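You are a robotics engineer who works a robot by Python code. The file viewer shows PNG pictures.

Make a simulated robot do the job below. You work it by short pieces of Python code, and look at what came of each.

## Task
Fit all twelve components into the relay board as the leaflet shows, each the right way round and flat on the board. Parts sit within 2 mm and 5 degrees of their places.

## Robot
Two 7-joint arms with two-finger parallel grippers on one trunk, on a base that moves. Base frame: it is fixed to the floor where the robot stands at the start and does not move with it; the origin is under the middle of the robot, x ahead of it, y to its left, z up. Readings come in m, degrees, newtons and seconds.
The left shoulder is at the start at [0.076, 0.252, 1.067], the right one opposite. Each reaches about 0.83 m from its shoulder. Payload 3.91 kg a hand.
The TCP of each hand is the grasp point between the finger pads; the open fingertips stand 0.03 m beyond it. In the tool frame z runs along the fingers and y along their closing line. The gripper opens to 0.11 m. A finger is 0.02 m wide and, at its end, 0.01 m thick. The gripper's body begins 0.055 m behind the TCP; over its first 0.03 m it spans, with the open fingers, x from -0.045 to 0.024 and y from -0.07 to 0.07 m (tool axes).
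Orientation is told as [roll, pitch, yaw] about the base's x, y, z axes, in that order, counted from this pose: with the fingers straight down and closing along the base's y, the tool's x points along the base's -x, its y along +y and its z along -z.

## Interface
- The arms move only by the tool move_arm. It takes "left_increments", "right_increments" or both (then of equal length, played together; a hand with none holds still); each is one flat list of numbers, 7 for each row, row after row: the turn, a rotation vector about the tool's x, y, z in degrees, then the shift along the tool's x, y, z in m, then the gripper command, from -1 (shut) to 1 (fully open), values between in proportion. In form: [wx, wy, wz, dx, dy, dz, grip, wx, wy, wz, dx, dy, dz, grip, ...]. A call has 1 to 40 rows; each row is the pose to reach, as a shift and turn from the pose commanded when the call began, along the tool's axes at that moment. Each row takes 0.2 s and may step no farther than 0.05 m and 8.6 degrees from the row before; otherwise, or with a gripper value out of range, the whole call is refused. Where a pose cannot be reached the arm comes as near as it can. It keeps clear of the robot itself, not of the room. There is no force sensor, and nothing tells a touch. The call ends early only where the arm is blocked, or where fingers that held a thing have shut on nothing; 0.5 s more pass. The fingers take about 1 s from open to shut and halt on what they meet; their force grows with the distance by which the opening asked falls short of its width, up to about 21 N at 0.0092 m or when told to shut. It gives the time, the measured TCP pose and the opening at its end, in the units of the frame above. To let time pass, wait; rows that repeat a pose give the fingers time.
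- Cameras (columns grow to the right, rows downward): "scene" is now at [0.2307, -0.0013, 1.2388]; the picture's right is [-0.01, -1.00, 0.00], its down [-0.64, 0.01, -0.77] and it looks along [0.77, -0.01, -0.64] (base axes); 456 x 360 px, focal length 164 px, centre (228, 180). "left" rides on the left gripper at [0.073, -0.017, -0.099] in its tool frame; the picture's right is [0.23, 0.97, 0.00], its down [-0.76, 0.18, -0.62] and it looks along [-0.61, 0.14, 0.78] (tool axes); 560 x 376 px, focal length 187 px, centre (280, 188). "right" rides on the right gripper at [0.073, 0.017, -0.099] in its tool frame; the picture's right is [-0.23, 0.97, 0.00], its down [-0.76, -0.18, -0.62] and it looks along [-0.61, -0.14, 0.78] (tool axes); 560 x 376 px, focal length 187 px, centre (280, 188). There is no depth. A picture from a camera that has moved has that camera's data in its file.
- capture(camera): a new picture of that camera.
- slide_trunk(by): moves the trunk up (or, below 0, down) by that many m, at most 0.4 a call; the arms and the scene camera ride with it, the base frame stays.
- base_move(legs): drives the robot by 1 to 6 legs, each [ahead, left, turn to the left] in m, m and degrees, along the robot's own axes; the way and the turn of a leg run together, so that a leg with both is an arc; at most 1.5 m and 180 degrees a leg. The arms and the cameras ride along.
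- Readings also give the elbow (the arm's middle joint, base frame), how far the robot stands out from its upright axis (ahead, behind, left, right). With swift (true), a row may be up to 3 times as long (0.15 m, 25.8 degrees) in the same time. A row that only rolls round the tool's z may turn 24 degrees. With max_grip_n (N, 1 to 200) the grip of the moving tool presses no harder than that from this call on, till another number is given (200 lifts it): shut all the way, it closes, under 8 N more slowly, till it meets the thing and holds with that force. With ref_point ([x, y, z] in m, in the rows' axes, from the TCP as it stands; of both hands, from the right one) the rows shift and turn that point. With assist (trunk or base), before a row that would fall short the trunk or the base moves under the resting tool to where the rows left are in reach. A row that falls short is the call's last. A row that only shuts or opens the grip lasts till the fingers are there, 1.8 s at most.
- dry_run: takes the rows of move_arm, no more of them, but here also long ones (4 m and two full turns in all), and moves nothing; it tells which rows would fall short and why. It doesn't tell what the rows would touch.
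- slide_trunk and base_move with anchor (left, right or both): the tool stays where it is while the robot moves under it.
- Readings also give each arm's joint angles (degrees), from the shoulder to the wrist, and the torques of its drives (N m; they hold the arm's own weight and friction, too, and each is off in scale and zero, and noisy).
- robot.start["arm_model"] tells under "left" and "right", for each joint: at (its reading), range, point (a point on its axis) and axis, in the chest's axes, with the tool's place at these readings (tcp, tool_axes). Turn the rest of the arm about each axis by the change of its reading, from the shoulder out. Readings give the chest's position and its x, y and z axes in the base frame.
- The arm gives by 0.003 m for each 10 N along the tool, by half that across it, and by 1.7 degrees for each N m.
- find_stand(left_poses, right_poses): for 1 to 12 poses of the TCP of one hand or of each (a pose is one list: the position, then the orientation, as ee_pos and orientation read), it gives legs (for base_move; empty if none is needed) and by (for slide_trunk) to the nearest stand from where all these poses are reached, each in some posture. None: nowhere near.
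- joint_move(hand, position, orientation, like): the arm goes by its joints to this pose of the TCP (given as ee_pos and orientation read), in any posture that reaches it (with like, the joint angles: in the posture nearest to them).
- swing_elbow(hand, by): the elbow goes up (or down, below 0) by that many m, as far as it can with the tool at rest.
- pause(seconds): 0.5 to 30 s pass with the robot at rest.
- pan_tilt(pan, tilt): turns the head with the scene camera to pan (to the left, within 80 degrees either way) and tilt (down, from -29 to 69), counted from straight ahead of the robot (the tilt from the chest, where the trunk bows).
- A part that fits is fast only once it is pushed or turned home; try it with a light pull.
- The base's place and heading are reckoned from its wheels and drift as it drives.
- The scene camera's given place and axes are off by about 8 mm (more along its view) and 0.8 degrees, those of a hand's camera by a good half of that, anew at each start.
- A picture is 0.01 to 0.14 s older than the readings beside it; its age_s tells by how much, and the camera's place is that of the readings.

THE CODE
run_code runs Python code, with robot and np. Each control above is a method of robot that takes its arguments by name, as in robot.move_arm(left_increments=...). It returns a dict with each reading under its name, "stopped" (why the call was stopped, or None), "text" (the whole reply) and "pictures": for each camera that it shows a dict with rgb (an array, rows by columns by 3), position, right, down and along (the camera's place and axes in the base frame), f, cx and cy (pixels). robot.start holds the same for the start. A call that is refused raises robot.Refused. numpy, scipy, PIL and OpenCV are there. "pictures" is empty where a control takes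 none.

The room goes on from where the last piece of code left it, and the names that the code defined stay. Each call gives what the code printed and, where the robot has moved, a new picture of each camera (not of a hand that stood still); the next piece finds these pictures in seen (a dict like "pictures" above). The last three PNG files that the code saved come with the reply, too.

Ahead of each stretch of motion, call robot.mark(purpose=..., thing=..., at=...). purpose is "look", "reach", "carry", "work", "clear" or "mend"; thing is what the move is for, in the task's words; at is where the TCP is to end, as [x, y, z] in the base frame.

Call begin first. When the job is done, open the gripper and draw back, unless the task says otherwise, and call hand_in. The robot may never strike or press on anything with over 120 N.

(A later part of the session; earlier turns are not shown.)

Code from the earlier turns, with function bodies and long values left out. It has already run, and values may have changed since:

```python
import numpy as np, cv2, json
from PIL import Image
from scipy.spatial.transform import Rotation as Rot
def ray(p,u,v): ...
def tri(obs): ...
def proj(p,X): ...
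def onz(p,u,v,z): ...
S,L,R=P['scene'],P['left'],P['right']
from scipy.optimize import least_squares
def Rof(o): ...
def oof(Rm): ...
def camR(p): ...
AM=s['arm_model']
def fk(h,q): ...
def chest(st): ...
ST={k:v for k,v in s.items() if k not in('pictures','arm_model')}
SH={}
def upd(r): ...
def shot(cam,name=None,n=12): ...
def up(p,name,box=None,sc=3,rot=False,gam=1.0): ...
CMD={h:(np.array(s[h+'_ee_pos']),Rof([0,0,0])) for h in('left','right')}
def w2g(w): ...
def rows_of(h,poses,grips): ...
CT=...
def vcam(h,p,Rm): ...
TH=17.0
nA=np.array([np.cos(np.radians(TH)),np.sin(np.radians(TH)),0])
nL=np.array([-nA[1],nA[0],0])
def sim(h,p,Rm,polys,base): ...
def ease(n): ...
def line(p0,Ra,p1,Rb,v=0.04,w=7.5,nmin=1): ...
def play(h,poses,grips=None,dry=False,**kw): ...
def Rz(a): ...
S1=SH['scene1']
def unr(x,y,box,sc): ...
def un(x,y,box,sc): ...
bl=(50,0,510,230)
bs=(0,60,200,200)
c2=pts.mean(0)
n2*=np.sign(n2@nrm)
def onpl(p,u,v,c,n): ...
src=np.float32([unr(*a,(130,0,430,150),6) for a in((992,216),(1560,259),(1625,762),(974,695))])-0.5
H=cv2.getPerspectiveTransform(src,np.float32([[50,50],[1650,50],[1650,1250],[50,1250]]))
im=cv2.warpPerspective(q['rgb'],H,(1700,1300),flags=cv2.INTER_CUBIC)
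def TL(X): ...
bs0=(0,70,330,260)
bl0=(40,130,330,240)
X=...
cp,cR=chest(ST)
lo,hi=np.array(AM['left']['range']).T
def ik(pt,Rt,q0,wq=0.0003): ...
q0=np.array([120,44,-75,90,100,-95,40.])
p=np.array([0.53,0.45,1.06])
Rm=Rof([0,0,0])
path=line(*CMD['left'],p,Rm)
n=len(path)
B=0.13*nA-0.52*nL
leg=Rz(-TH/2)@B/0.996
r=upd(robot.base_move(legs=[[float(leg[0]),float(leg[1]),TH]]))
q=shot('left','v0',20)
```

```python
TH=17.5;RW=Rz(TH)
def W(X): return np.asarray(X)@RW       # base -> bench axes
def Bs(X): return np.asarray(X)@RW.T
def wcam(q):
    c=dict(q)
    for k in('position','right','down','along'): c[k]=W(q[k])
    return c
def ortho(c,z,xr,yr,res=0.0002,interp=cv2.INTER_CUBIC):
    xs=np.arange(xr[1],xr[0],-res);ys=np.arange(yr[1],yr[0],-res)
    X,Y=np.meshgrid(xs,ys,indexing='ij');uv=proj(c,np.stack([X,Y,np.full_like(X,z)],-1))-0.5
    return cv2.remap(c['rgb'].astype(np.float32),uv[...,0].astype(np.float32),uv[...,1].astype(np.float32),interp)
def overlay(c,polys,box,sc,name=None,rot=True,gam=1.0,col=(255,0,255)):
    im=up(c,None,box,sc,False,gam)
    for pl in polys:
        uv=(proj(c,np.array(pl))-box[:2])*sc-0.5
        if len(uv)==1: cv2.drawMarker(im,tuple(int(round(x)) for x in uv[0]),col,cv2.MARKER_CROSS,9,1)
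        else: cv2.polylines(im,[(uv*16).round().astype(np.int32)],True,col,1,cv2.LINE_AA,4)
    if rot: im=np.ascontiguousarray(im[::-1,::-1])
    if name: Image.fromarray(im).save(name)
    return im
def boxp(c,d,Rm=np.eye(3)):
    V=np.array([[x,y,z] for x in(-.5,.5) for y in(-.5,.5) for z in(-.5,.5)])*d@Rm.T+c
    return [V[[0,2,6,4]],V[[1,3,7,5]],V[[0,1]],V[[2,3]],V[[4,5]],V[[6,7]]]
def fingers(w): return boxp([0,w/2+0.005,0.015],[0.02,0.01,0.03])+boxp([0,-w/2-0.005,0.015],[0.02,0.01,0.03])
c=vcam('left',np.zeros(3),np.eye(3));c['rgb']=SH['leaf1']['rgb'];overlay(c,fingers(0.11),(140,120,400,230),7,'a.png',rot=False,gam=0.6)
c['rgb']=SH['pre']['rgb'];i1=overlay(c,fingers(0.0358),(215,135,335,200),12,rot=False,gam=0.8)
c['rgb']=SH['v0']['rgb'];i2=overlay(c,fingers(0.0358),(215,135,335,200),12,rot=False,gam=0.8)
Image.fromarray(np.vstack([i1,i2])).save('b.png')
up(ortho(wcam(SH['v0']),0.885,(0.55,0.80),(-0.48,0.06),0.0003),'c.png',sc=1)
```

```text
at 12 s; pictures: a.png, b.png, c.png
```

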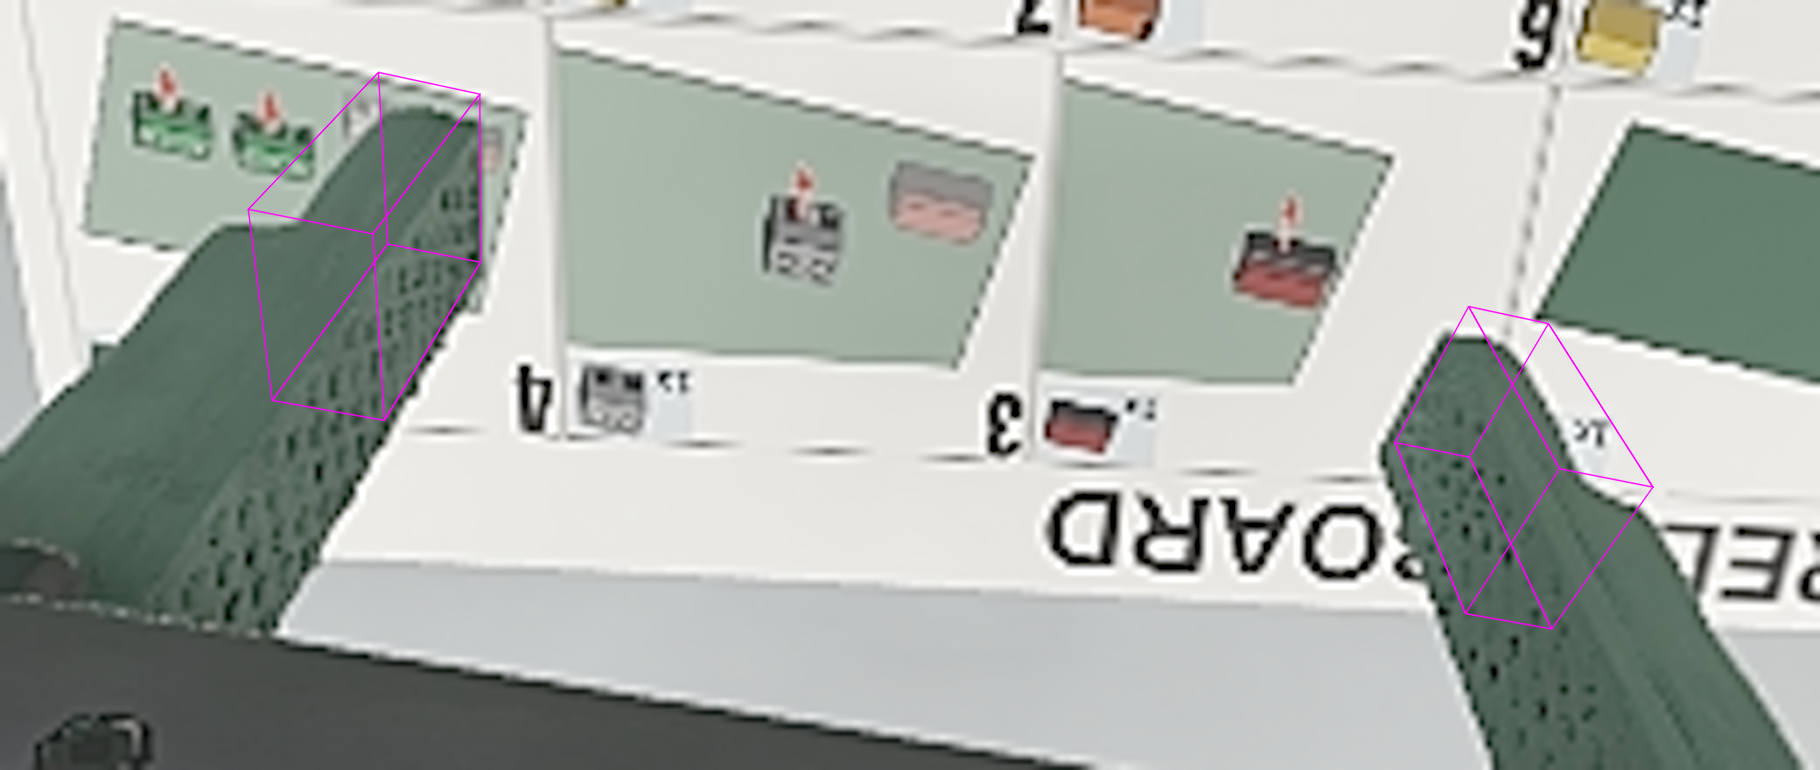

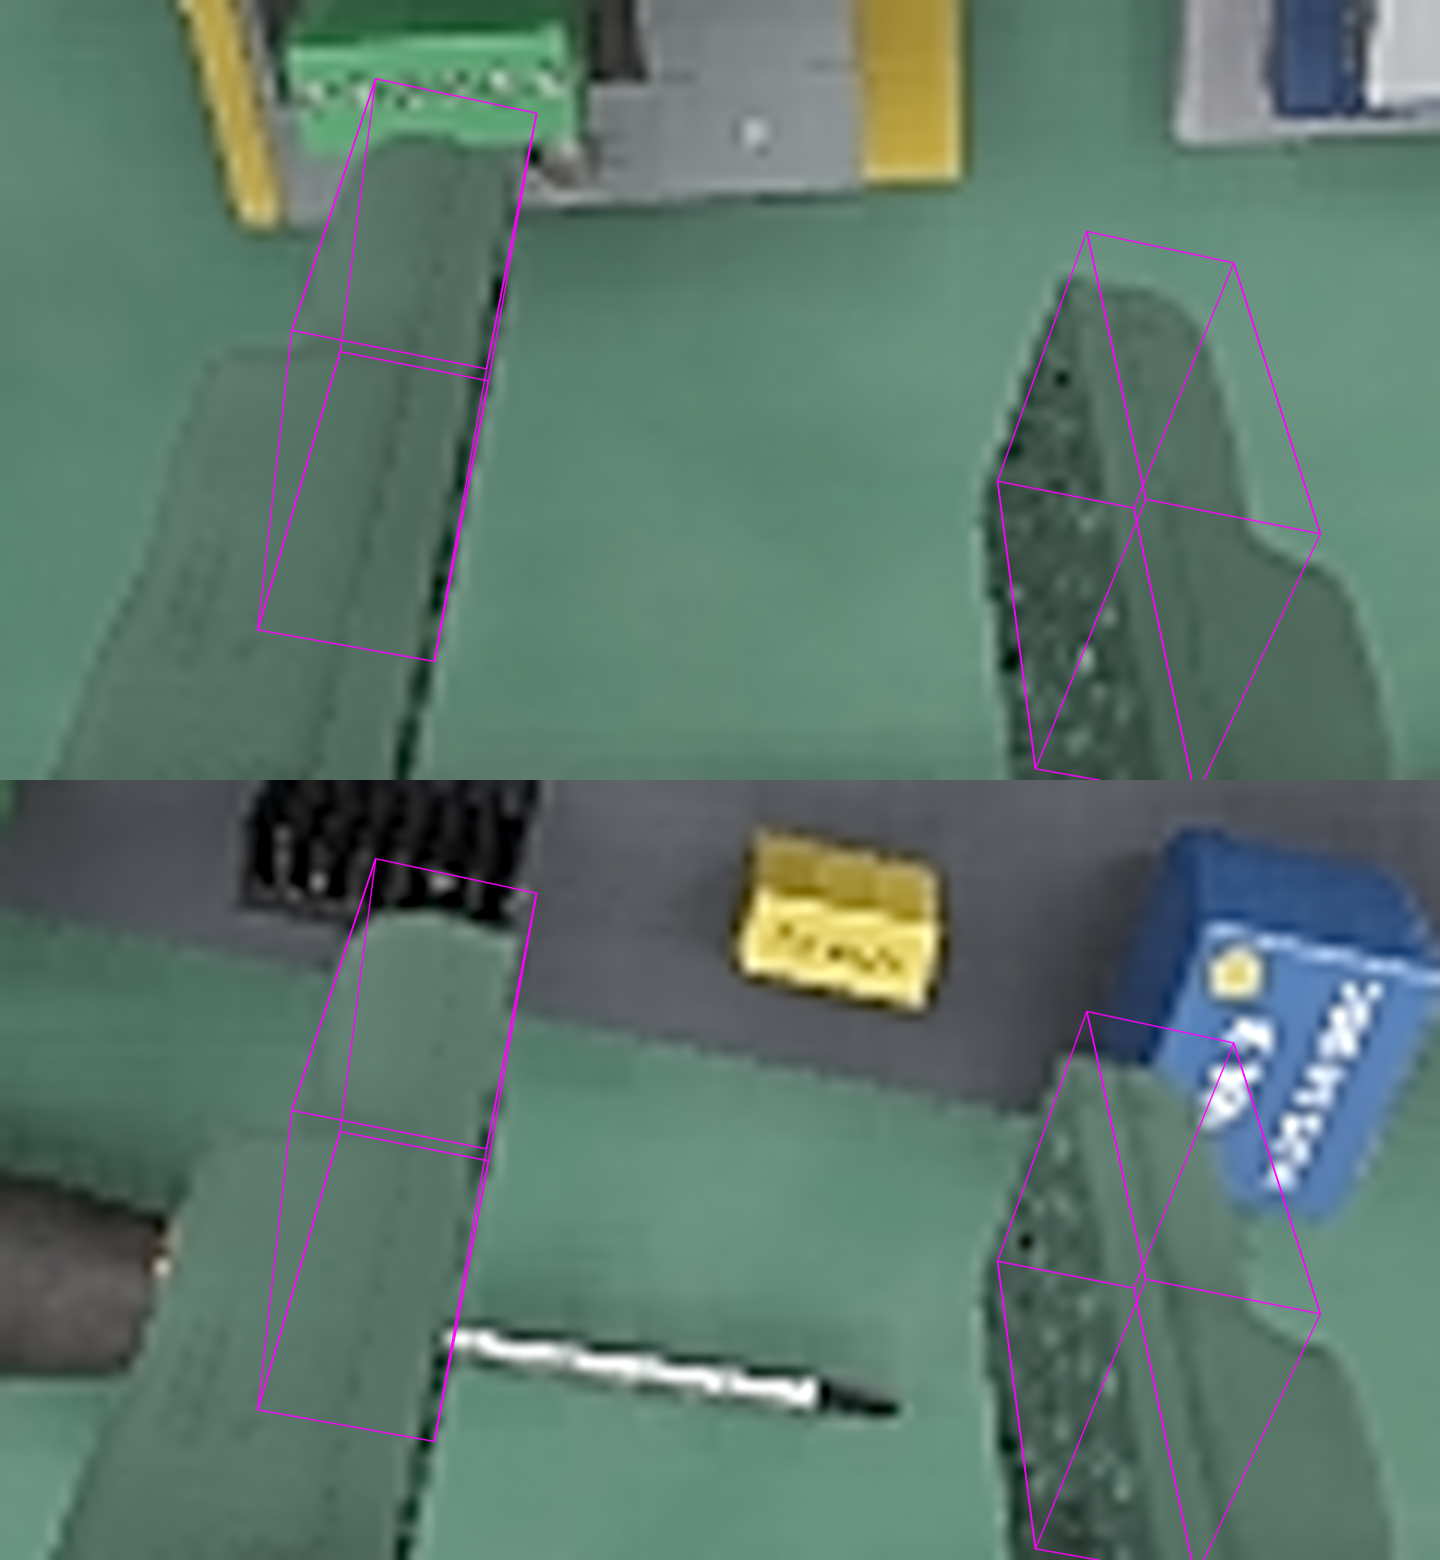

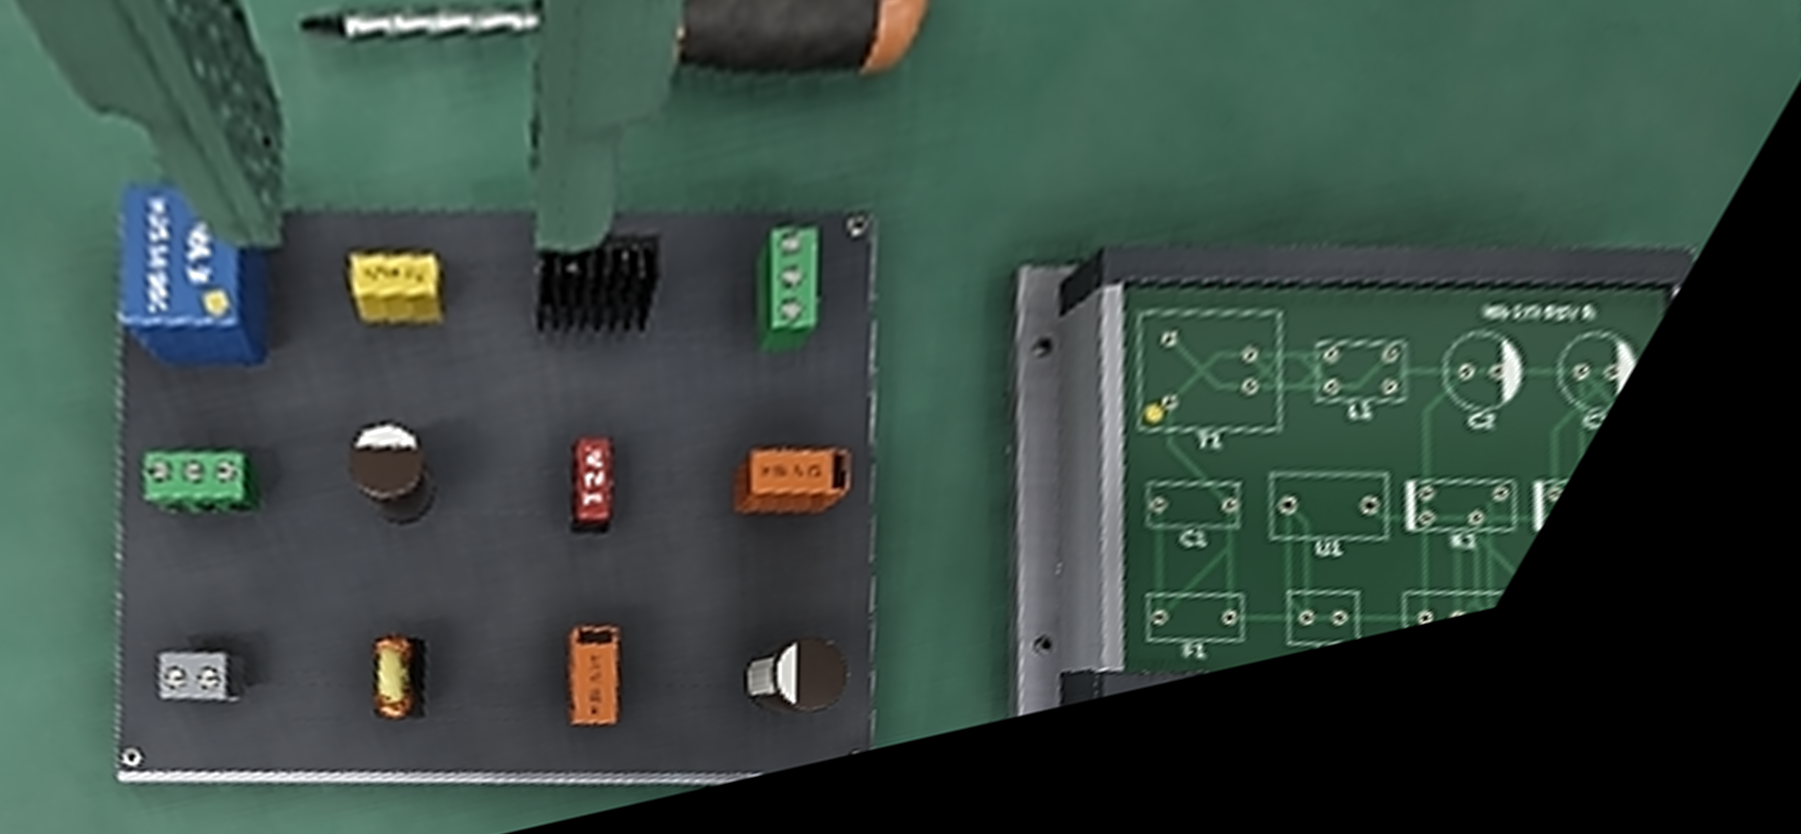

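```python
def RWof(yaw,roll=0,pitch=0): return RW@Rof([roll,pitch,yaw])
def cmdW(): return W(CMD['left'][0]),oof(RW.T@CMD['left'][1])
def readW(st=None):
    st=st or ST;return W(np.array(st['left_ee_pos'])),oof(RW.T@Rof(st['left_orientation']))
CMD['left']=(np.array(ST['left_ee_pos'])+Bs([-0.0005,0,-0.0008]),RWof(-0.04))
print(cmdW(),readW())
p=Bs([0.653,-0.118,0.965])
robot.mark(purpose='reach',thing='red fuse',at=[float(x) for x in p])
r=play('left',line(*CMD['left'],p,RWof(0),v=0.03))
q=shot('left','f1',20);shot('scene','s_f1');shot('right','r_f1')
up(q,'a.png',box=(60,0,520,230),sc=4,rot=True)
```

```text
(array([ 0.6566, -0.0815,  1.0604]), array([ 0.  ,  0.  , -0.04])) (array([ 0.6571, -0.0815,  1.0612]), array([ 0.1,  0.1, -0.3]))
t 13.9 cmd [0.6583 0.0838 0.965 ] [ 0.   0.  17.5] read [0.6578, 0.0843, 0.9655] [0.2, 0.1, 17.2] w 0.0358
at 14 s; pictures: scene, left, a.png
```

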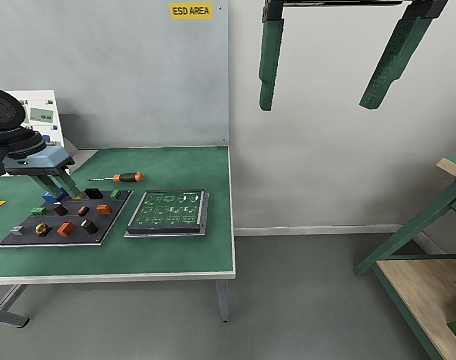

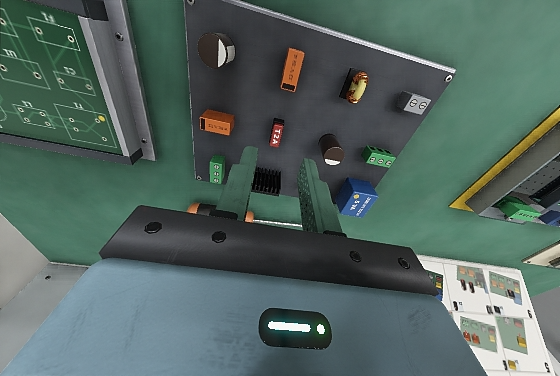

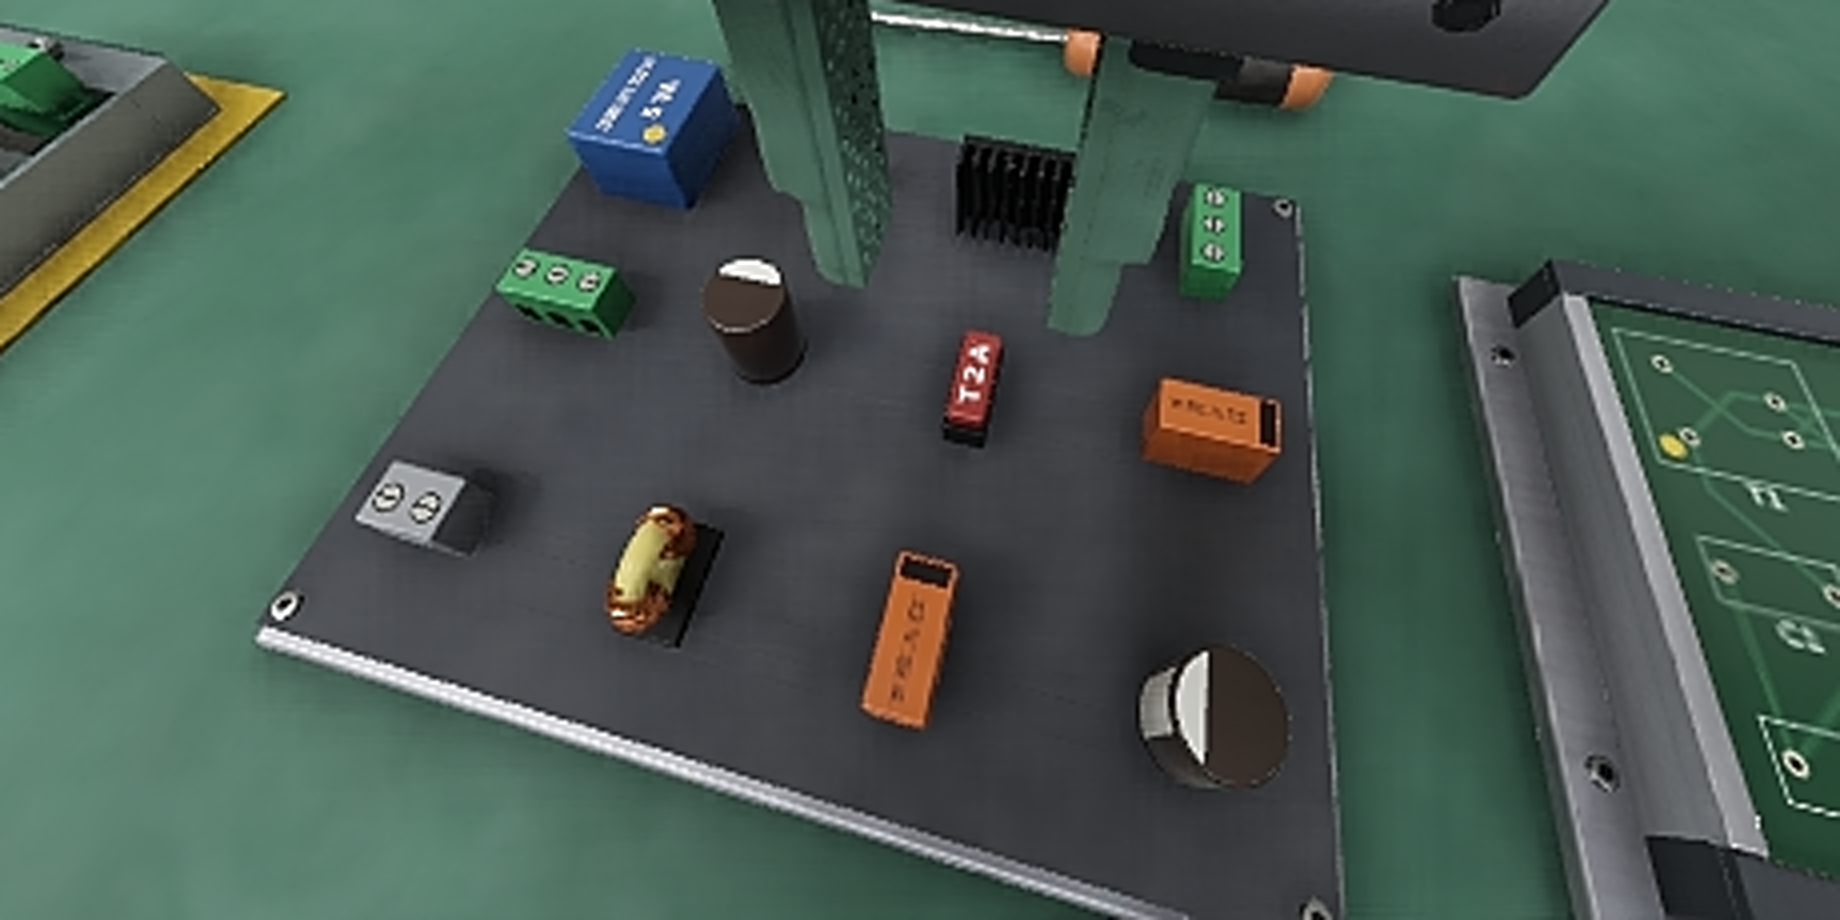

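```python
from scipy.ndimage import map_coordinates, gaussian_filter
F0=186.6
def rv(v): return Rot.from_rotvec(np.radians(v)).as_matrix()
def lg(Rm): return np.degrees(Rot.from_matrix(Rm).as_rotvec())
def orth(M): u,_,vt=np.linalg.svd(M);return u@vt
Rn=orth(Rz(0.1)@CT['left'][1]);tn=np.array([72.6,-16.6,-99.2])
HE={'t':tn.copy(),'R':Rn.copy()}
class View:
    def __init__(s_,name):
        q=SH[name];s_.name=name;s_.img=q['rgb'].astype(np.float32);st=q['st']
        s_.tp=W(np.array(st['left_ee_pos']))*1000;s_.tR=RW.T@Rof(st['left_orientation']);s_.w=st['left_width']*1000
        s_.gp=W(q['position'])*1000;s_.gR=orth(RW.T@camR(q))
        s_.cp=W(q['cmd']['left'][0])*1000;s_.cR=RW.T@q['cmd']['left'][1]
        s_.p=s_.tp+s_.tR@HE['t'];s_.R=s_.tR@HE['R'];s_.obs={};s_.lobs={}
    def pr(s_,X,p=None,R=None):
        d=(np.asarray(X,float)-(s_.p if p is None else p))@(s_.R if R is None else R)
        return d[...,:2]/d[...,2:]*F0+[280,188]
    def onz(s_,uv,z):
        d=s_.R@np.array([(uv[0]-280)/F0,(uv[1]-188)/F0,1]);return s_.p+d*(z-s_.p[2])/d[2]
    def cam(s_): return dict(position=s_.p,right=s_.R[:,0],down=s_.R[:,1],along=s_.R[:,2],f=F0,cx=280,cy=188,rgb=s_.img)
    def tcp(s_):
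        R_=s_.R@HE['R'].T;return s_.p-R_@HE['t'],R_
    def samp(s_,uv,interp=cv2.INTER_CUBIC):
        return cv2.remap(s_.img,(uv[...,0]-.5).astype(np.float32),(uv[...,1]-.5).astype(np.float32),interp)
    def patch(s_,X,r,res=0.2):
        n=int(round(r/res));g=np.arange(-n,n+1)*res;a,b=np.meshgrid(g,g,indexing='ij')
        return s_.samp(s_.pr(np.stack([X[0]-a,X[1]-b,X[2]+0*a],-1)))
V={n:View(n) for n in('v0','f1')}
for v in V.values(): print(v.name,v.tR.T@(v.gp-v.tp),lg(v.tR.T@v.gR@Rn.T))
bf=(60,0,520,230);bv=(0,0,460,230)
cor={'sFL':((285,605),(331,697),3.5),'sBR':((1283,207),(1055,361),3.5),'gy1':((386,497),(409,620),4.5),'gy2':((426,507),(438,628),4.5),
'ga1':((525,268),(476,427),4),'ga2':((557,274),(502,433),4),'ga3':((589,281),(527,439),4),'gb1':((1215,197),(1005,364),4),'gb2':((1214,224),(1004,387),4),'gb3':((1214,251),(1003,413),4),
'bdot':((654,133),(568,315),4.5),'fuse':((975,375),(826,512),4.4),'oa':((927,570),(807,681),4.5),'ob':((1269,422),(1050,561),4.5),
'pT1':((1661,362),(1342,509),3),'pT3':((1775,401),(1425,540),3),'pT4':((1792,439),(1435,571),3),'pY1':((1724,570),(1378,677),3),'pF1':((1796,763),(1416,821),3),'ydot':((1672,445),(1346,578),4),
'fx1':((1503,355),(1226,491),4),'fx2':((1602,772),(1288,821),4),'samp':((287,95),(235,246),8)}
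FT={}
for k,(a,b,r_) in cor.items():
    X,e=tri([(V['f1'].cam(),*unr(*a,bf,4)),(V['v0'].cam(),*unr(*b,bv,4))]);print(k,X.round(1),e)
    X=V['f1'].onz(unr(*a,bf,4),X[2])
    FT[k]=dict(X=X,r=r_,ref='f1',uv=np.array(unr(*a,bf,4)))
```

```text
v0 [ 72.4128 -16.0931 -98.702 ] [-0.102  -0.0279 -0.0511]
f1 [ 71.0457 -16.2396 -98.6334] [-0.0555 -0.0379 -0.1218]
sFL [572.4  30.9 859.8] [[0.3, -0.4], [-0.1, 0.3]]
sBR [ 745.9 -207.1  860.2] [[-0.1, 0.0], [0.1, 0.0]]
gy1 [597.2   8.5 880.1] [[0.2, -0.3], [-0.1, 0.2]]
gy2 [597.3  -1.3 879. ] [[0.3, -0.4], [-0.2, 0.3]]
ga1 [661.   14.6 877.3] [[0.3, -0.2], [-0.2, 0.2]]
ga2 [660.8   3.7 878.3] [[0.3, -0.2], [-0.2, 0.2]]
ga3 [660.9  -6.2 877.9] [[0.3, -0.2], [-0.2, 0.2]]
gb1 [ 729.7 -180.3  879.6] [[-0.4, 0.1], [0.3, -0.0]]
gb2 [ 720.9 -180.5  877.5] [[-0.3, 0.0], [0.2, -0.0]]
gb3 [ 709.2 -179.7  880.1] [[0.0, -0.0], [-0.0, 0.0]]
bdot [706.5  -8.1 891.9] [[0.2, -0.1], [-0.1, 0.1]]
fuse [ 662.  -119.4  869.2] [[-0.2, 0.2], [0.2, -0.1]]
oa [ 609.1 -119.4  886.7] [[0.4, -0.5], [-0.2, 0.4]]
ob [ 659.2 -192.5  885.2] [[-0.4, 0.0], [0.3, 0.0]]
pT1 [ 701.9 -297.1  877.1] [[-0.7, -0.3], [0.5, 0.3]]
pT3 [ 698.6 -325.   873.9] [[-0.6, -0.3], [0.4, 0.3]]
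pT4 [ 688.8 -325.5  873.2] [[-0.6, -0.3], [0.4, 0.3]]
pY1 [ 651.3 -296.   874.5] [[-0.9, -0.6], [0.6, 0.5]]
pF1 [ 616.1 -296.3  874.2] [[-0.8, -0.9], [0.5, 0.6]]
ydot [ 678.5 -292.4  876.9] [[-0.7, -0.4], [0.5, 0.3]]
fx1 [ 707.3 -269.8  856.9] [[-0.4, -0.1], [0.3, 0.1]]
fx2 [ 609.8 -275.3  848. ] [[-0.5, -0.5], [0.3, 0.4]]
samp [727.3 183.4 844.2] [[0.1, -0.1], [-0.1, 0.1]]
at 14 s; pictures: none, as the robot has not moved
```

```python
def gray(im): return im@np.float32([.3,.5,.2])
def peak(m):
    i,j=np.unravel_index(np.argmax(m),m.shape)
    if i in(0,m.shape[0]-1) or j in(0,m.shape[1]-1): return i,j,0
    di=.5*(m[i-1,j]-m[i+1,j])/(m[i-1,j]-2*m[i,j]+m[i+1,j]);dj=.5*(m[i,j-1]-m[i,j+1])/(m[i,j-1]-2*m[i,j]+m[i,j+1])
    return i+di,j+dj,m[i,j]
def ring(r,ri,ro,res=0.2,bl=0.45):
    n=int(round(r/res));g=np.arange(-n,n+1)*res;a,b=np.meshgrid(g,g);d=np.hypot(a,b)
    t=np.where(d<ri,10.,np.where(d<ro,190.,75.));return gaussian_filter(t,bl/res).astype(np.float32)
def match(v,k,srch=2.0,res=0.2):
    f=FT[k];X=f['X'];r_=f['r']
    uv=v.pr(X+np.array([[r_,r_,0],[r_,-r_,0],[-r_,r_,0],[-r_,-r_,0]]))
    if ((X-v.p)@v.R)[2]<20 or uv.min()<1 or uv[:,0].max()>559 or uv[:,1].max()>300: return None
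    I=v.patch(X,r_+srch,res)
    if k[0]=='p':
        T=ring(r_,*f.get('ring',(1.2,2.2)));I=gray(I)
    else:
        vr=V[f['ref']];T=vr.patch(vr.onz(f['uv'],X[2]),r_,res);T=gaussian_filter(T,(2,2,0));I=gaussian_filter(I,(2,2,0))
    m=cv2.matchTemplate(I,T,cv2.TM_CCOEFF_NORMED);i,j,sc=peak(m);c=(m.shape[0]-1)/2
    d=np.array([-(i-c)*res,-(j-c)*res,0]);return v.pr(X+d),sc,d
def edge_px(v,a,b,srch=2.5,step=1.0,pol=0,ch=None):
    a=np.array(a,float);b=np.array(b,float);Ln=np.linalg.norm(b-a);t=(b-a)/Ln;nn=np.array([-t[1],t[0]])
    ss=np.arange(0,Ln+.01,step);oo=np.arange(-srch-1,srch+1.01,0.125)
    uv=a+ss[:,None,None]*t+oo[None,:,None]*nn;I=v.samp(uv)
    g=gaussian_filter(I,(1.0,5,0),order=(0,1,0))
    g=np.linalg.norm(g,axis=2) if pol==0 else pol*(g@(np.float32([.3,.5,.2]) if ch is None else np.float32(ch)))
    g[:,:8]=0;g[:,-8:]=0;j=g.argmax(1);o=oo[j]
    w=np.ones(len(o))
    for it in range(6):
        cf=np.polyfit(ss,o,1,w=w);e=o-np.polyval(cf,ss);w=1/(1+(e/0.4)**2)
    ok=np.abs(e)<0.7
    return a+nn*np.polyval(cf,0),b+nn*np.polyval(cf,Ln),e[ok].std(),ok.mean()
tiles=[]
for k in FT:
    out=[]
    for v in V.values():
        m=match(v,k)
        if m and m[1]>0.6: v.obs[k]=m[0]
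        out.append((round(float(m[1]),2),m[2][:2].round(2).tolist()) if m else None)
    print(k,out)
LN={'f1':[('t',0,(272,612),(570,188)),('t',1,(275,632),(1170,909)),('t',0,(1299,230),(1336,880)),('b',0,(1457,295),(1572,900)),('b',0,(1590,312),(1755,815))],
    'v0':[('t',0,(318,695),(490,331)),('t',1,(650,274),(1040,346)),('t',1,(325,717),(960,911)),('t',0,(1069,380),(1099,890)),('b',0,(1194,435),(1269,900)),('b',0,(1290,465),(1385,865)),('b',1,(1280,425),(1825,535)),('T',0,(1572,32),(1830,392))]}
for n,box in(('f1',bf),('v0',bv)):
    v=V[n];v.lobs=[]
    for g,ax,a,b in LN[n]:
        A_,B_,sd,fr=edge_px(v,unr(*a,box,4),unr(*b,box,4),srch=1.5);v.lobs.append((g,ax,A_,B_))
        d=v.onz(B_,860)-v.onz(A_,860);print(n,g,ax,round(sd,2),round(fr,2),round((np.degrees(np.arctan2(d[1],d[0]))+45)%90-45,2))
up(np.vstack([np.hstack([V[n].patch(FT[k]['X'],5,0.05) for k in('pT1','pT3','pT4','pY1','pF1','sFL','sBR')]) for n in V]),'a.png',sc=1)
up(ortho(V['f1'].cam(),870,(640,685),(-140,-98),0.05),'b.png',sc=1,gam=0.6)
```

```text
sFL [(0.94, [-1.0, -0.56]), (1.0, [0.0, -0.0])]
sBR [(0.72, [-0.13, -0.3]), (1.0, [0.0, 0.0])]
gy1 [(0.81, [-0.82, 0.8]), (1.0, [0.0, 0.01])]
gy2 [(0.76, [-0.89, 0.25]), (1.0, [-0.0, 0.0])]
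ga1 [(0.77, [-0.57, -0.1]), (1.0, [-0.0, 0.01])]
ga2 [(0.65, [-0.89, 0.16]), (1.0, [0.0, 0.01])]
ga3 [(0.57, [-0.64, 0.29]), (1.0, [0.0, 0.01])]
gb1 [(0.68, [0.25, -0.05]), (1.0, [-0.01, -0.0])]
gb2 [(0.64, [-0.02, -0.69]), (1.0, [0.0, -0.0])]
gb3 [(0.6, [0.15, -0.41]), (1.0, [0.02, -0.01])]
bdot [(0.95, [-0.16, 0.43]), (1.0, [0.01, 0.0])]
fuse [(0.9, [-1.51, -1.53]), (1.0, [0.01, 0.0])]
oa [(0.96, [-0.52, 0.08]), (1.0, [0.0, 0.03])]
ob [(0.94, [-0.6, -0.93]), (1.0, [-0.16, 0.01])]
pT1 [(0.75, [-0.6, -1.28]), (0.86, [-0.54, -0.02])]
pT3 [(0.74, [-0.91, -1.0]), (0.83, [-0.28, 0.01])]
pT4 [(0.8, [-0.81, -0.94]), (0.88, [-0.21, -0.17])]
pY1 [(0.69, [-0.97, -0.64]), (0.77, [-0.36, 0.24])]
pF1 [(0.79, [-0.79, -1.01]), (0.89, [-0.16, 0.06])]
ydot [(0.98, [0.04, -1.29]), (1.0, [0.01, 0.0])]
fx1 [(0.79, [0.15, -0.67]), (1.0, [0.0, -0.0])]
fx2 [(0.9, [-1.07, -0.42]), (1.0, [0.0, 0.0])]
samp [(0.0, [-1.8, -2.0]), (1.0, [0.0, 0.0])]
f1 t 0 0.16 0.92 -0.58
f1 t 1 0.08 1.0 -0.3
f1 t 0 0.15 0.73 -0.04
f1 b 0 0.41 0.6 -1.93
f1 b 0 0.06 1.0 -0.1
v0 t 0 0.2 1.0 -0.39
v0 t 1 0.16 0.93 -0.23
v0 t 1 0.07 1.0 -0.23
v0 t 0 0.21 0.68 0.11
v0 b 0 0.1 1.0 0.14
v0 b 0 0.07 1.0 0.0
v0 b 1 0.21 0.99 -0.32
v0 T 0 0.05 1.0 0.54
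at 14 s; pictures: a.png, b.png
```

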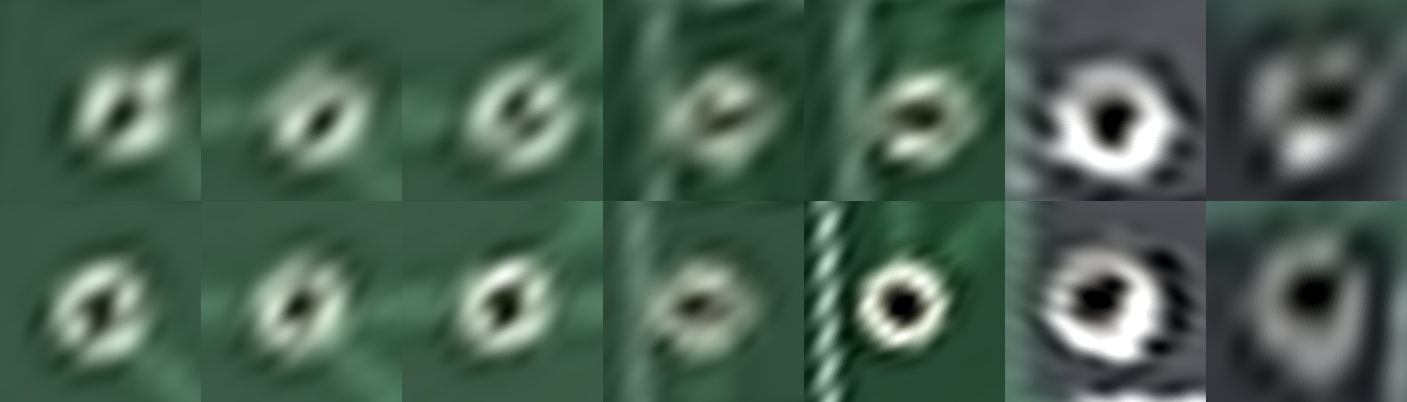

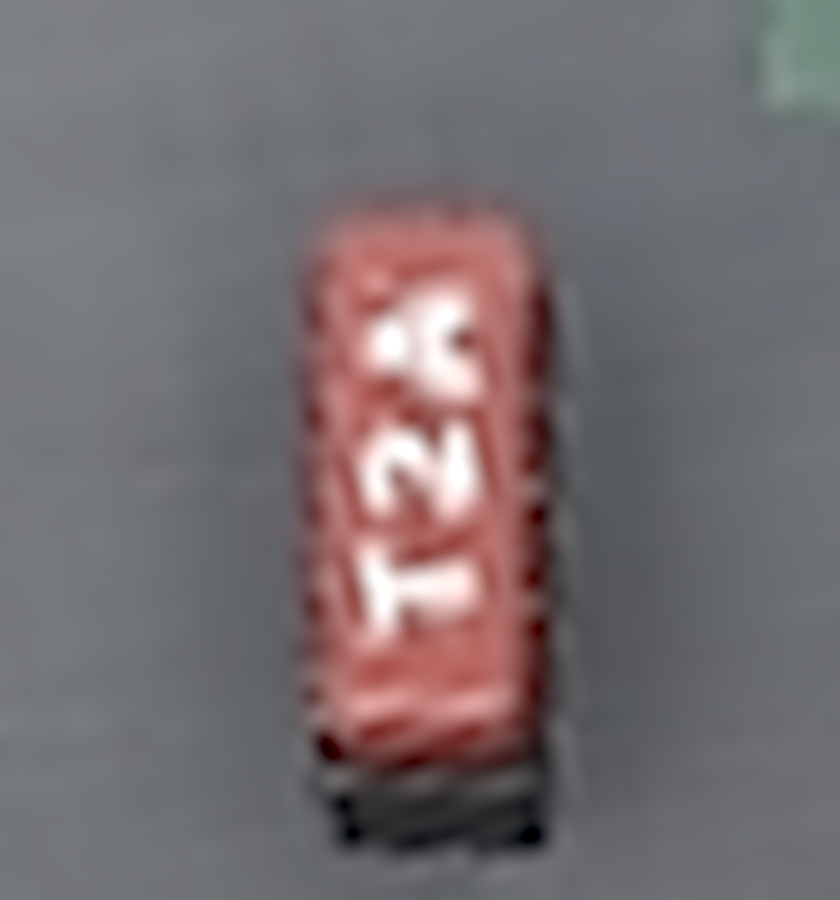

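```python
class Im: 
    def __init__(s_,n): s_.img=SH[n]['rgb'].astype(np.float32)
    samp=View.samp
ba_=(140,120,400,230);bb_=(215,135,335,200)
FE=[]
def addfe(n,w,sg,kind,a,b,pol=0):
    A_,B_,sd,fr=edge_px(Im(n),a,b,srch=1.3,step=0.5,pol=pol);FE.append((w,sg,kind,A_,B_));print(n,sg,kind,A_.round(2),B_.round(2),round(sd,2),fr)
for n in('leaf1','leaf2'):
    for sg,kind,a,b in((1,'tip',(1440,350),(1388,442)),(1,'far',(1392,485),(1490,750)),(1,'top',(1456,337),(1490,342)),(-1,'tip',(481,140),(483,255)),(-1,'far',(470,305),(290,605)),(-1,'top',(420,109),(468,119))):
        addfe(n,110.,sg,kind,un(*a,ba_,7),un(*b,ba_,7))
for n in('pre','f1'):
    for sg,kind,a,b in((1,'tip',(1058,300),(990,470)),(1,'far',(985,540),(1013,770)),(1,'top',(1085,280),(1150,293)),(-1,'far',(478,420),(415,770)),(-1,'top',(430,137),(510,153))):
        if n=='f1' and kind!='top': continue
        addfe(n,35.8,sg,kind,un(*a,bb_,12),un(*b,bb_,12))
def ldist(a,b,pts):
    t=(b-a)/np.linalg.norm(b-a);return (np.asarray(pts)-a)@np.array([-t[1],t[0]])
def prj(X,p,R): d=(np.asarray(X,float)-p)@R;return d[...,:2]/d[...,2:]*F0+[280,188]
G={'hw':8.7,'dl':0.,'tap':0.,'zb':874.5,'t':0.,'b':0.,'T':0.}
def fres(t,Rc,g):
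    out=[]
    for w,sg,kind,A_,B_ in FE:
        y=sg*(w/2+g['dl']);hw=g['hw']
        Ls={'tip':[[hw,y,30],[-hw,y,30]],'far':[[-hw,y,30],[-hw-g['tap'],y,-20]],'top':[[hw,y,30],[hw,y+sg*5,30]]}[kind]
        a,b=prj(Ls,t,Rc);d=ldist(a,b,[A_,B_]);out+=list(d/(0.5 if kind=='top' else 0.3))
    return np.array(out)
from scipy.sparse import lil_matrix
def BA(names,verbose=True,sp=0.6,sr=0.1):
    vs=[V[n] for n in names];ks=[k for k in FT if sum(k in v.obs for v in vs)>=(1 if k[0]=='p' else 2)];gk=list(G)
    ki={k:i for i,k in enumerate(ks)};ng=6+len(gk);nv=6*len(vs)
    X0=np.array([FT[k]['X'] for k in ks]);onb=np.array([k[0]=='p' or k=='ydot' for k in ks])
    idx=[np.array([ki[k] for k in v.obs if k in ki],int) for v in vs];ob=[np.array([v.obs[k] for k in v.obs if k in ki]).reshape(-1,2) for v in vs]
    def unp(x):
        t=HE['t']+x[:3];Rc=rv(x[3:6])@HE['R'];g={k:G[k]+x[6+i] for i,k in enumerate(gk)}
        ps=[(v.p+x[ng+6*i:ng+6*i+3],rv(x[ng+6*i+3:ng+6*i+6])@v.R) for i,v in enumerate(vs)]
        return t,Rc,g,ps,X0+x[ng+nv:].reshape(-1,3)
    def res(x,parts=False):
        t,Rc,g,ps,X=unp(x);o=[np.r_[(t-tn)/4,lg(Rc@Rn.T)/0.45,g['dl']/0.3,g['tap']/2,g['T']/5,fres(t,Rc,g)],(X[onb,2]-g['zb'])/0.05]
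        for v,(p,R_),ii,uv in zip(vs,ps,idx,ob):
            Rt=R_@Rc.T;o.append(np.r_[(p-Rt@t-v.tp)/sp,lg(Rt@v.tR.T)/sr])
            e=((prj(X[ii],p,R_)-uv)/0.25).ravel();o.append(e/(1+(e/2.5)**2)**.25);l=[]
            for gg,ax,A_,B_ in v.lobs:
                d=Rz(g[gg])[:,ax]@R_;m=(A_+B_)/2;dv=d[:2]*F0-(m-[280,188])*d[2];l.append(ldist(m,m+dv,A_)/0.15)
            l=np.array(l);o.append(l/(1+(l/2)**2)**.4)
        return o if parts else np.concatenate(o)
    x0=np.zeros(ng+nv+3*len(ks));o=res(x0,True);Sp=lil_matrix((sum(map(len,o)),len(x0)),dtype=int);Sp[:,:ng]=1;r0=len(o[0])
    for j,i in enumerate(np.where(onb)[0]): Sp[r0+j,ng+nv+3*i+2]=1
    r0+=len(o[1])
    for i in range(len(vs)):
        n_=sum(map(len,o[2+3*i:5+3*i]));Sp[r0:r0+n_,ng+6*i:ng+6*i+6]=1
        for j,k in enumerate(idx[i]): Sp[r0+6+2*j:r0+8+2*j,ng+nv+3*k:ng+nv+3*k+3]=1
        r0+=n_
    from scipy.optimize._numdiff import approx_derivative
    x=x0;Sp=Sp.tocsr()
    for it in range(15):
        J=approx_derivative(res,x,method='2-point',abs_step=1e-5,sparsity=Sp).toarray();e=res(x);Hs=J.T@J+1e-6*np.eye(len(x));dx=-np.linalg.solve(Hs,J.T@e);a=1
        while (res(x+a*dx)**2).sum()>(e**2).sum() and a>1e-3:a/=2
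        x=x+a*dx
        if np.abs(a*dx).max()<2e-3:break
    sd=np.sqrt(np.diag(np.linalg.inv(Hs)));o=res(x,True);t,Rc,g,ps,X=unp(x)
    HE.update(t=t,R=Rc);G.update(g)
    for v,(p,R_) in zip(vs,ps): v.p,v.R=p,R_
    for k in ks: FT[k]['X']=X[ki[k]]
    if verbose:
        print('HE t',t.round(2),sd[:3].round(2),'rot',lg(Rc@Rn.T).round(3),sd[3:6].round(3));print({k:(round(float(g[k]),2),round(float(sd[6+i]),2)) for i,k in enumerate(gk)},'finger rms',np.sqrt((o[0][9:]**2).mean()).round(2))
        for i,v in enumerate(vs): print(v.name,len(idx[i]),'px rms',(0.25*np.sqrt((o[3+3*i]**2).mean())).round(2),'tcp-read',(o[2+3*i][:3]*sp).round(2),(o[2+3*i][3:]*sr).round(2),'tcp-cmd',(v.tcp()[0]-v.cp).round(2),'cam-given',(v.tR.T@(v.p-v.gp)).round(2))
for v in V.values(): v.obs.pop('samp',None)
FT.pop('samp');V['f1'].lobs.pop(3)
BA(['v0','f1'])
for k in FT:
    for v in V.values():
        m=match(v,k)
        if m and m[1]>0.55: v.obs[k]=m[0]
BA(['v0','f1'])
for k in FT: print(k,FT[k]['X'].round(1))
```

```text
leaf1 1 tip [344.85 169.51] [337.68 182.8 ] 0.07 1.0
leaf1 1 far [338.24 189.51] [352.47 227.29] 0.26 0.9876543209876543
leaf1 1 top [348.02 167.99] [352.97 168.07] 0.04 1.0
leaf1 -1 tip [208.97 140.  ] [208.91 156.43] 0.07 1.0
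leaf1 -1 far [206.6  163.25] [181.44 206.44] 0.18 1.0
leaf1 -1 top [200.11 135.05] [206.83 137.15] 0.12 1.0
leaf2 1 tip [344.74 169.45] [337.68 182.8 ] 0.09 1.0
leaf2 1 far [338.28 189.5 ] [352.43 227.3 ] 0.21 0.9876543209876543
leaf2 1 top [348.04 167.87] [352.97 168.1 ] 0.04 1.0
leaf2 -1 tip [208.98 140.  ] [208.9  156.43] 0.05 0.9090909090909091
leaf2 -1 far [206.61 163.25] [181.5  206.47] 0.18 1.0
leaf2 -1 top [200.12 135.01] [206.83 137.11] 0.14 1.0
pre 1 tip [302.77 159.84] [297.7  174.25] 0.13 1.0
pre 1 far [296.98 180.01] [299.3  199.18] 0.15 1.0
pre 1 top [305.42 158.29] [310.88 159.18] 0.09 1.0
pre -1 far [255.14 170.06] [249.48 199.15] 0.07 1.0
pre -1 top [250.89 146.13] [257.57 147.41] 0.18 1.0
f1 1 top [305.41 158.35] [310.89 159.14] 0.17 1.0
f1 -1 top [250.93 145.94] [257.44 148.04] 0.1 1.0
HE t [  77.49  -17.7  -100.39] [0.42 0.42 0.45] rot [-0.146 -0.418 -0.552] [0.117 0.146 0.131]
{'hw': (9.54, 0.15), 'dl': (-0.01, 0.13), 'tap': (0.23, 0.34), 'zb': (875.11, 2.79), 't': (0.31, 0.15), 'b': (0.21, 0.18), 'T': (0.41, 0.31)} finger rms 0.62
v0 21 px rms 0.06 tcp-read [-0.14  0.21 -0.08] [-0.01 -0.04 -0.03] tcp-cmd [-0.14  0.21 -0.08] cam-given [ 5.31 -1.35 -1.55]
f1 21 px rms 0.04 tcp-read [ 0.14 -0.21  0.08] [-0.    0.01  0.02] tcp-cmd [-0.15  0.38  0.58] cam-given [ 6.26 -1.7  -1.86]
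HE t [  77.49  -17.7  -100.39] [0.42 0.42 0.45] rot [-0.146 -0.418 -0.552] [0.116 0.146 0.131]
{'hw': (9.54, 0.15), 'dl': (-0.01, 0.13), 'tap': (0.23, 0.34), 'zb': (875.07, 2.8), 't': (0.31, 0.15), 'b': (0.21, 0.18), 'T': (0.41, 0.31)} finger rms 0.62
v0 21 px rms 0.06 tcp-read [-0.15  0.21 -0.08] [-0.01 -0.04 -0.03] tcp-cmd [-0.15  0.21 -0.08] cam-given [ 5.31 -1.35 -1.55]
f1 21 px rms 0.04 tcp-read [ 0.15 -0.21  0.08] [-0.    0.01  0.02] tcp-cmd [-0.15  0.38  0.58] cam-given [ 6.26 -1.7  -1.86]
sFL [567.8  29.9 861.6]
sBR [ 745.4 -206.8  860. ]
gy1 [592.9  10.4 878.5]
gy2 [593.2  -0.5 878.6]
ga1 [657.   15.4 878.4]
ga2 [657.    4.7 878.9]
ga3 [661.2  -6.3 877.9]
gb1 [ 729.8 -180.   877.8]
gb2 [ 719.7 -180.2  877.3]
gb3 [ 708.8 -180.1  878.6]
bdot [703.7  -6.1 892. ]
fuse [ 656.1 -119.6  876.1]
oa [ 606.7 -119.8  883.8]
ob [ 656.5 -192.5  886.1]
pT1 [ 702.2 -299.4  875.1]
pT3 [ 697.3 -324.7  875.1]
pT4 [ 687.3 -324.8  875.1]
pY1 [ 649.8 -296.   875.1]
pF1 [ 614.7 -296.6  875.1]
ydot [ 678.9 -294.6  875.1]
fx1 [ 707.9 -271.3  854.8]
fx2 [ 607.6 -272.1  854.2]
at 14 s; pictures: none, as the robot has not moved
```

```python
def TR(yaw,roll=0,pitch=0): return Rof([roll,pitch,yaw])
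def tocmd(v,pW,RWt):
    "command that brings the true TCP (as measured in view v) to pW (mm), RWt"
    p0,Ra=v.tcp();return Bs((v.cp+np.asarray(pW)-p0)/1000),RW@(RWt@Ra.T@v.cR)
def mark(purpose,thing,pc): robot.mark(purpose=purpose,thing=thing,at=[round(float(x),4) for x in pc])
def newview(n,k=16):
    shot('left',n,k);V[n]=View(n);return V[n]
pc,Rc_=tocmd(V['f1'],[656.1,-119.6,897.0],TR(0.3))
mark('reach','red fuse',pc)
r=play('left',line(*CMD['left'],pc,Rc_,v=0.02))
v=newview('f2');shot('scene','s_f2')
overlay(v.cam(),[[f['X']] for f in FT.values()],(60,0,520,230),4,'a.png')
```

```text
t 15.3 cmd [0.662  0.0829 0.8964] [-0.1964 -0.1139 18.0766] read [0.6623, 0.0836, 0.8973] [0.2, 0.2, 17.8] w 0.0358
at 15 s; pictures: scene, left, a.png
```

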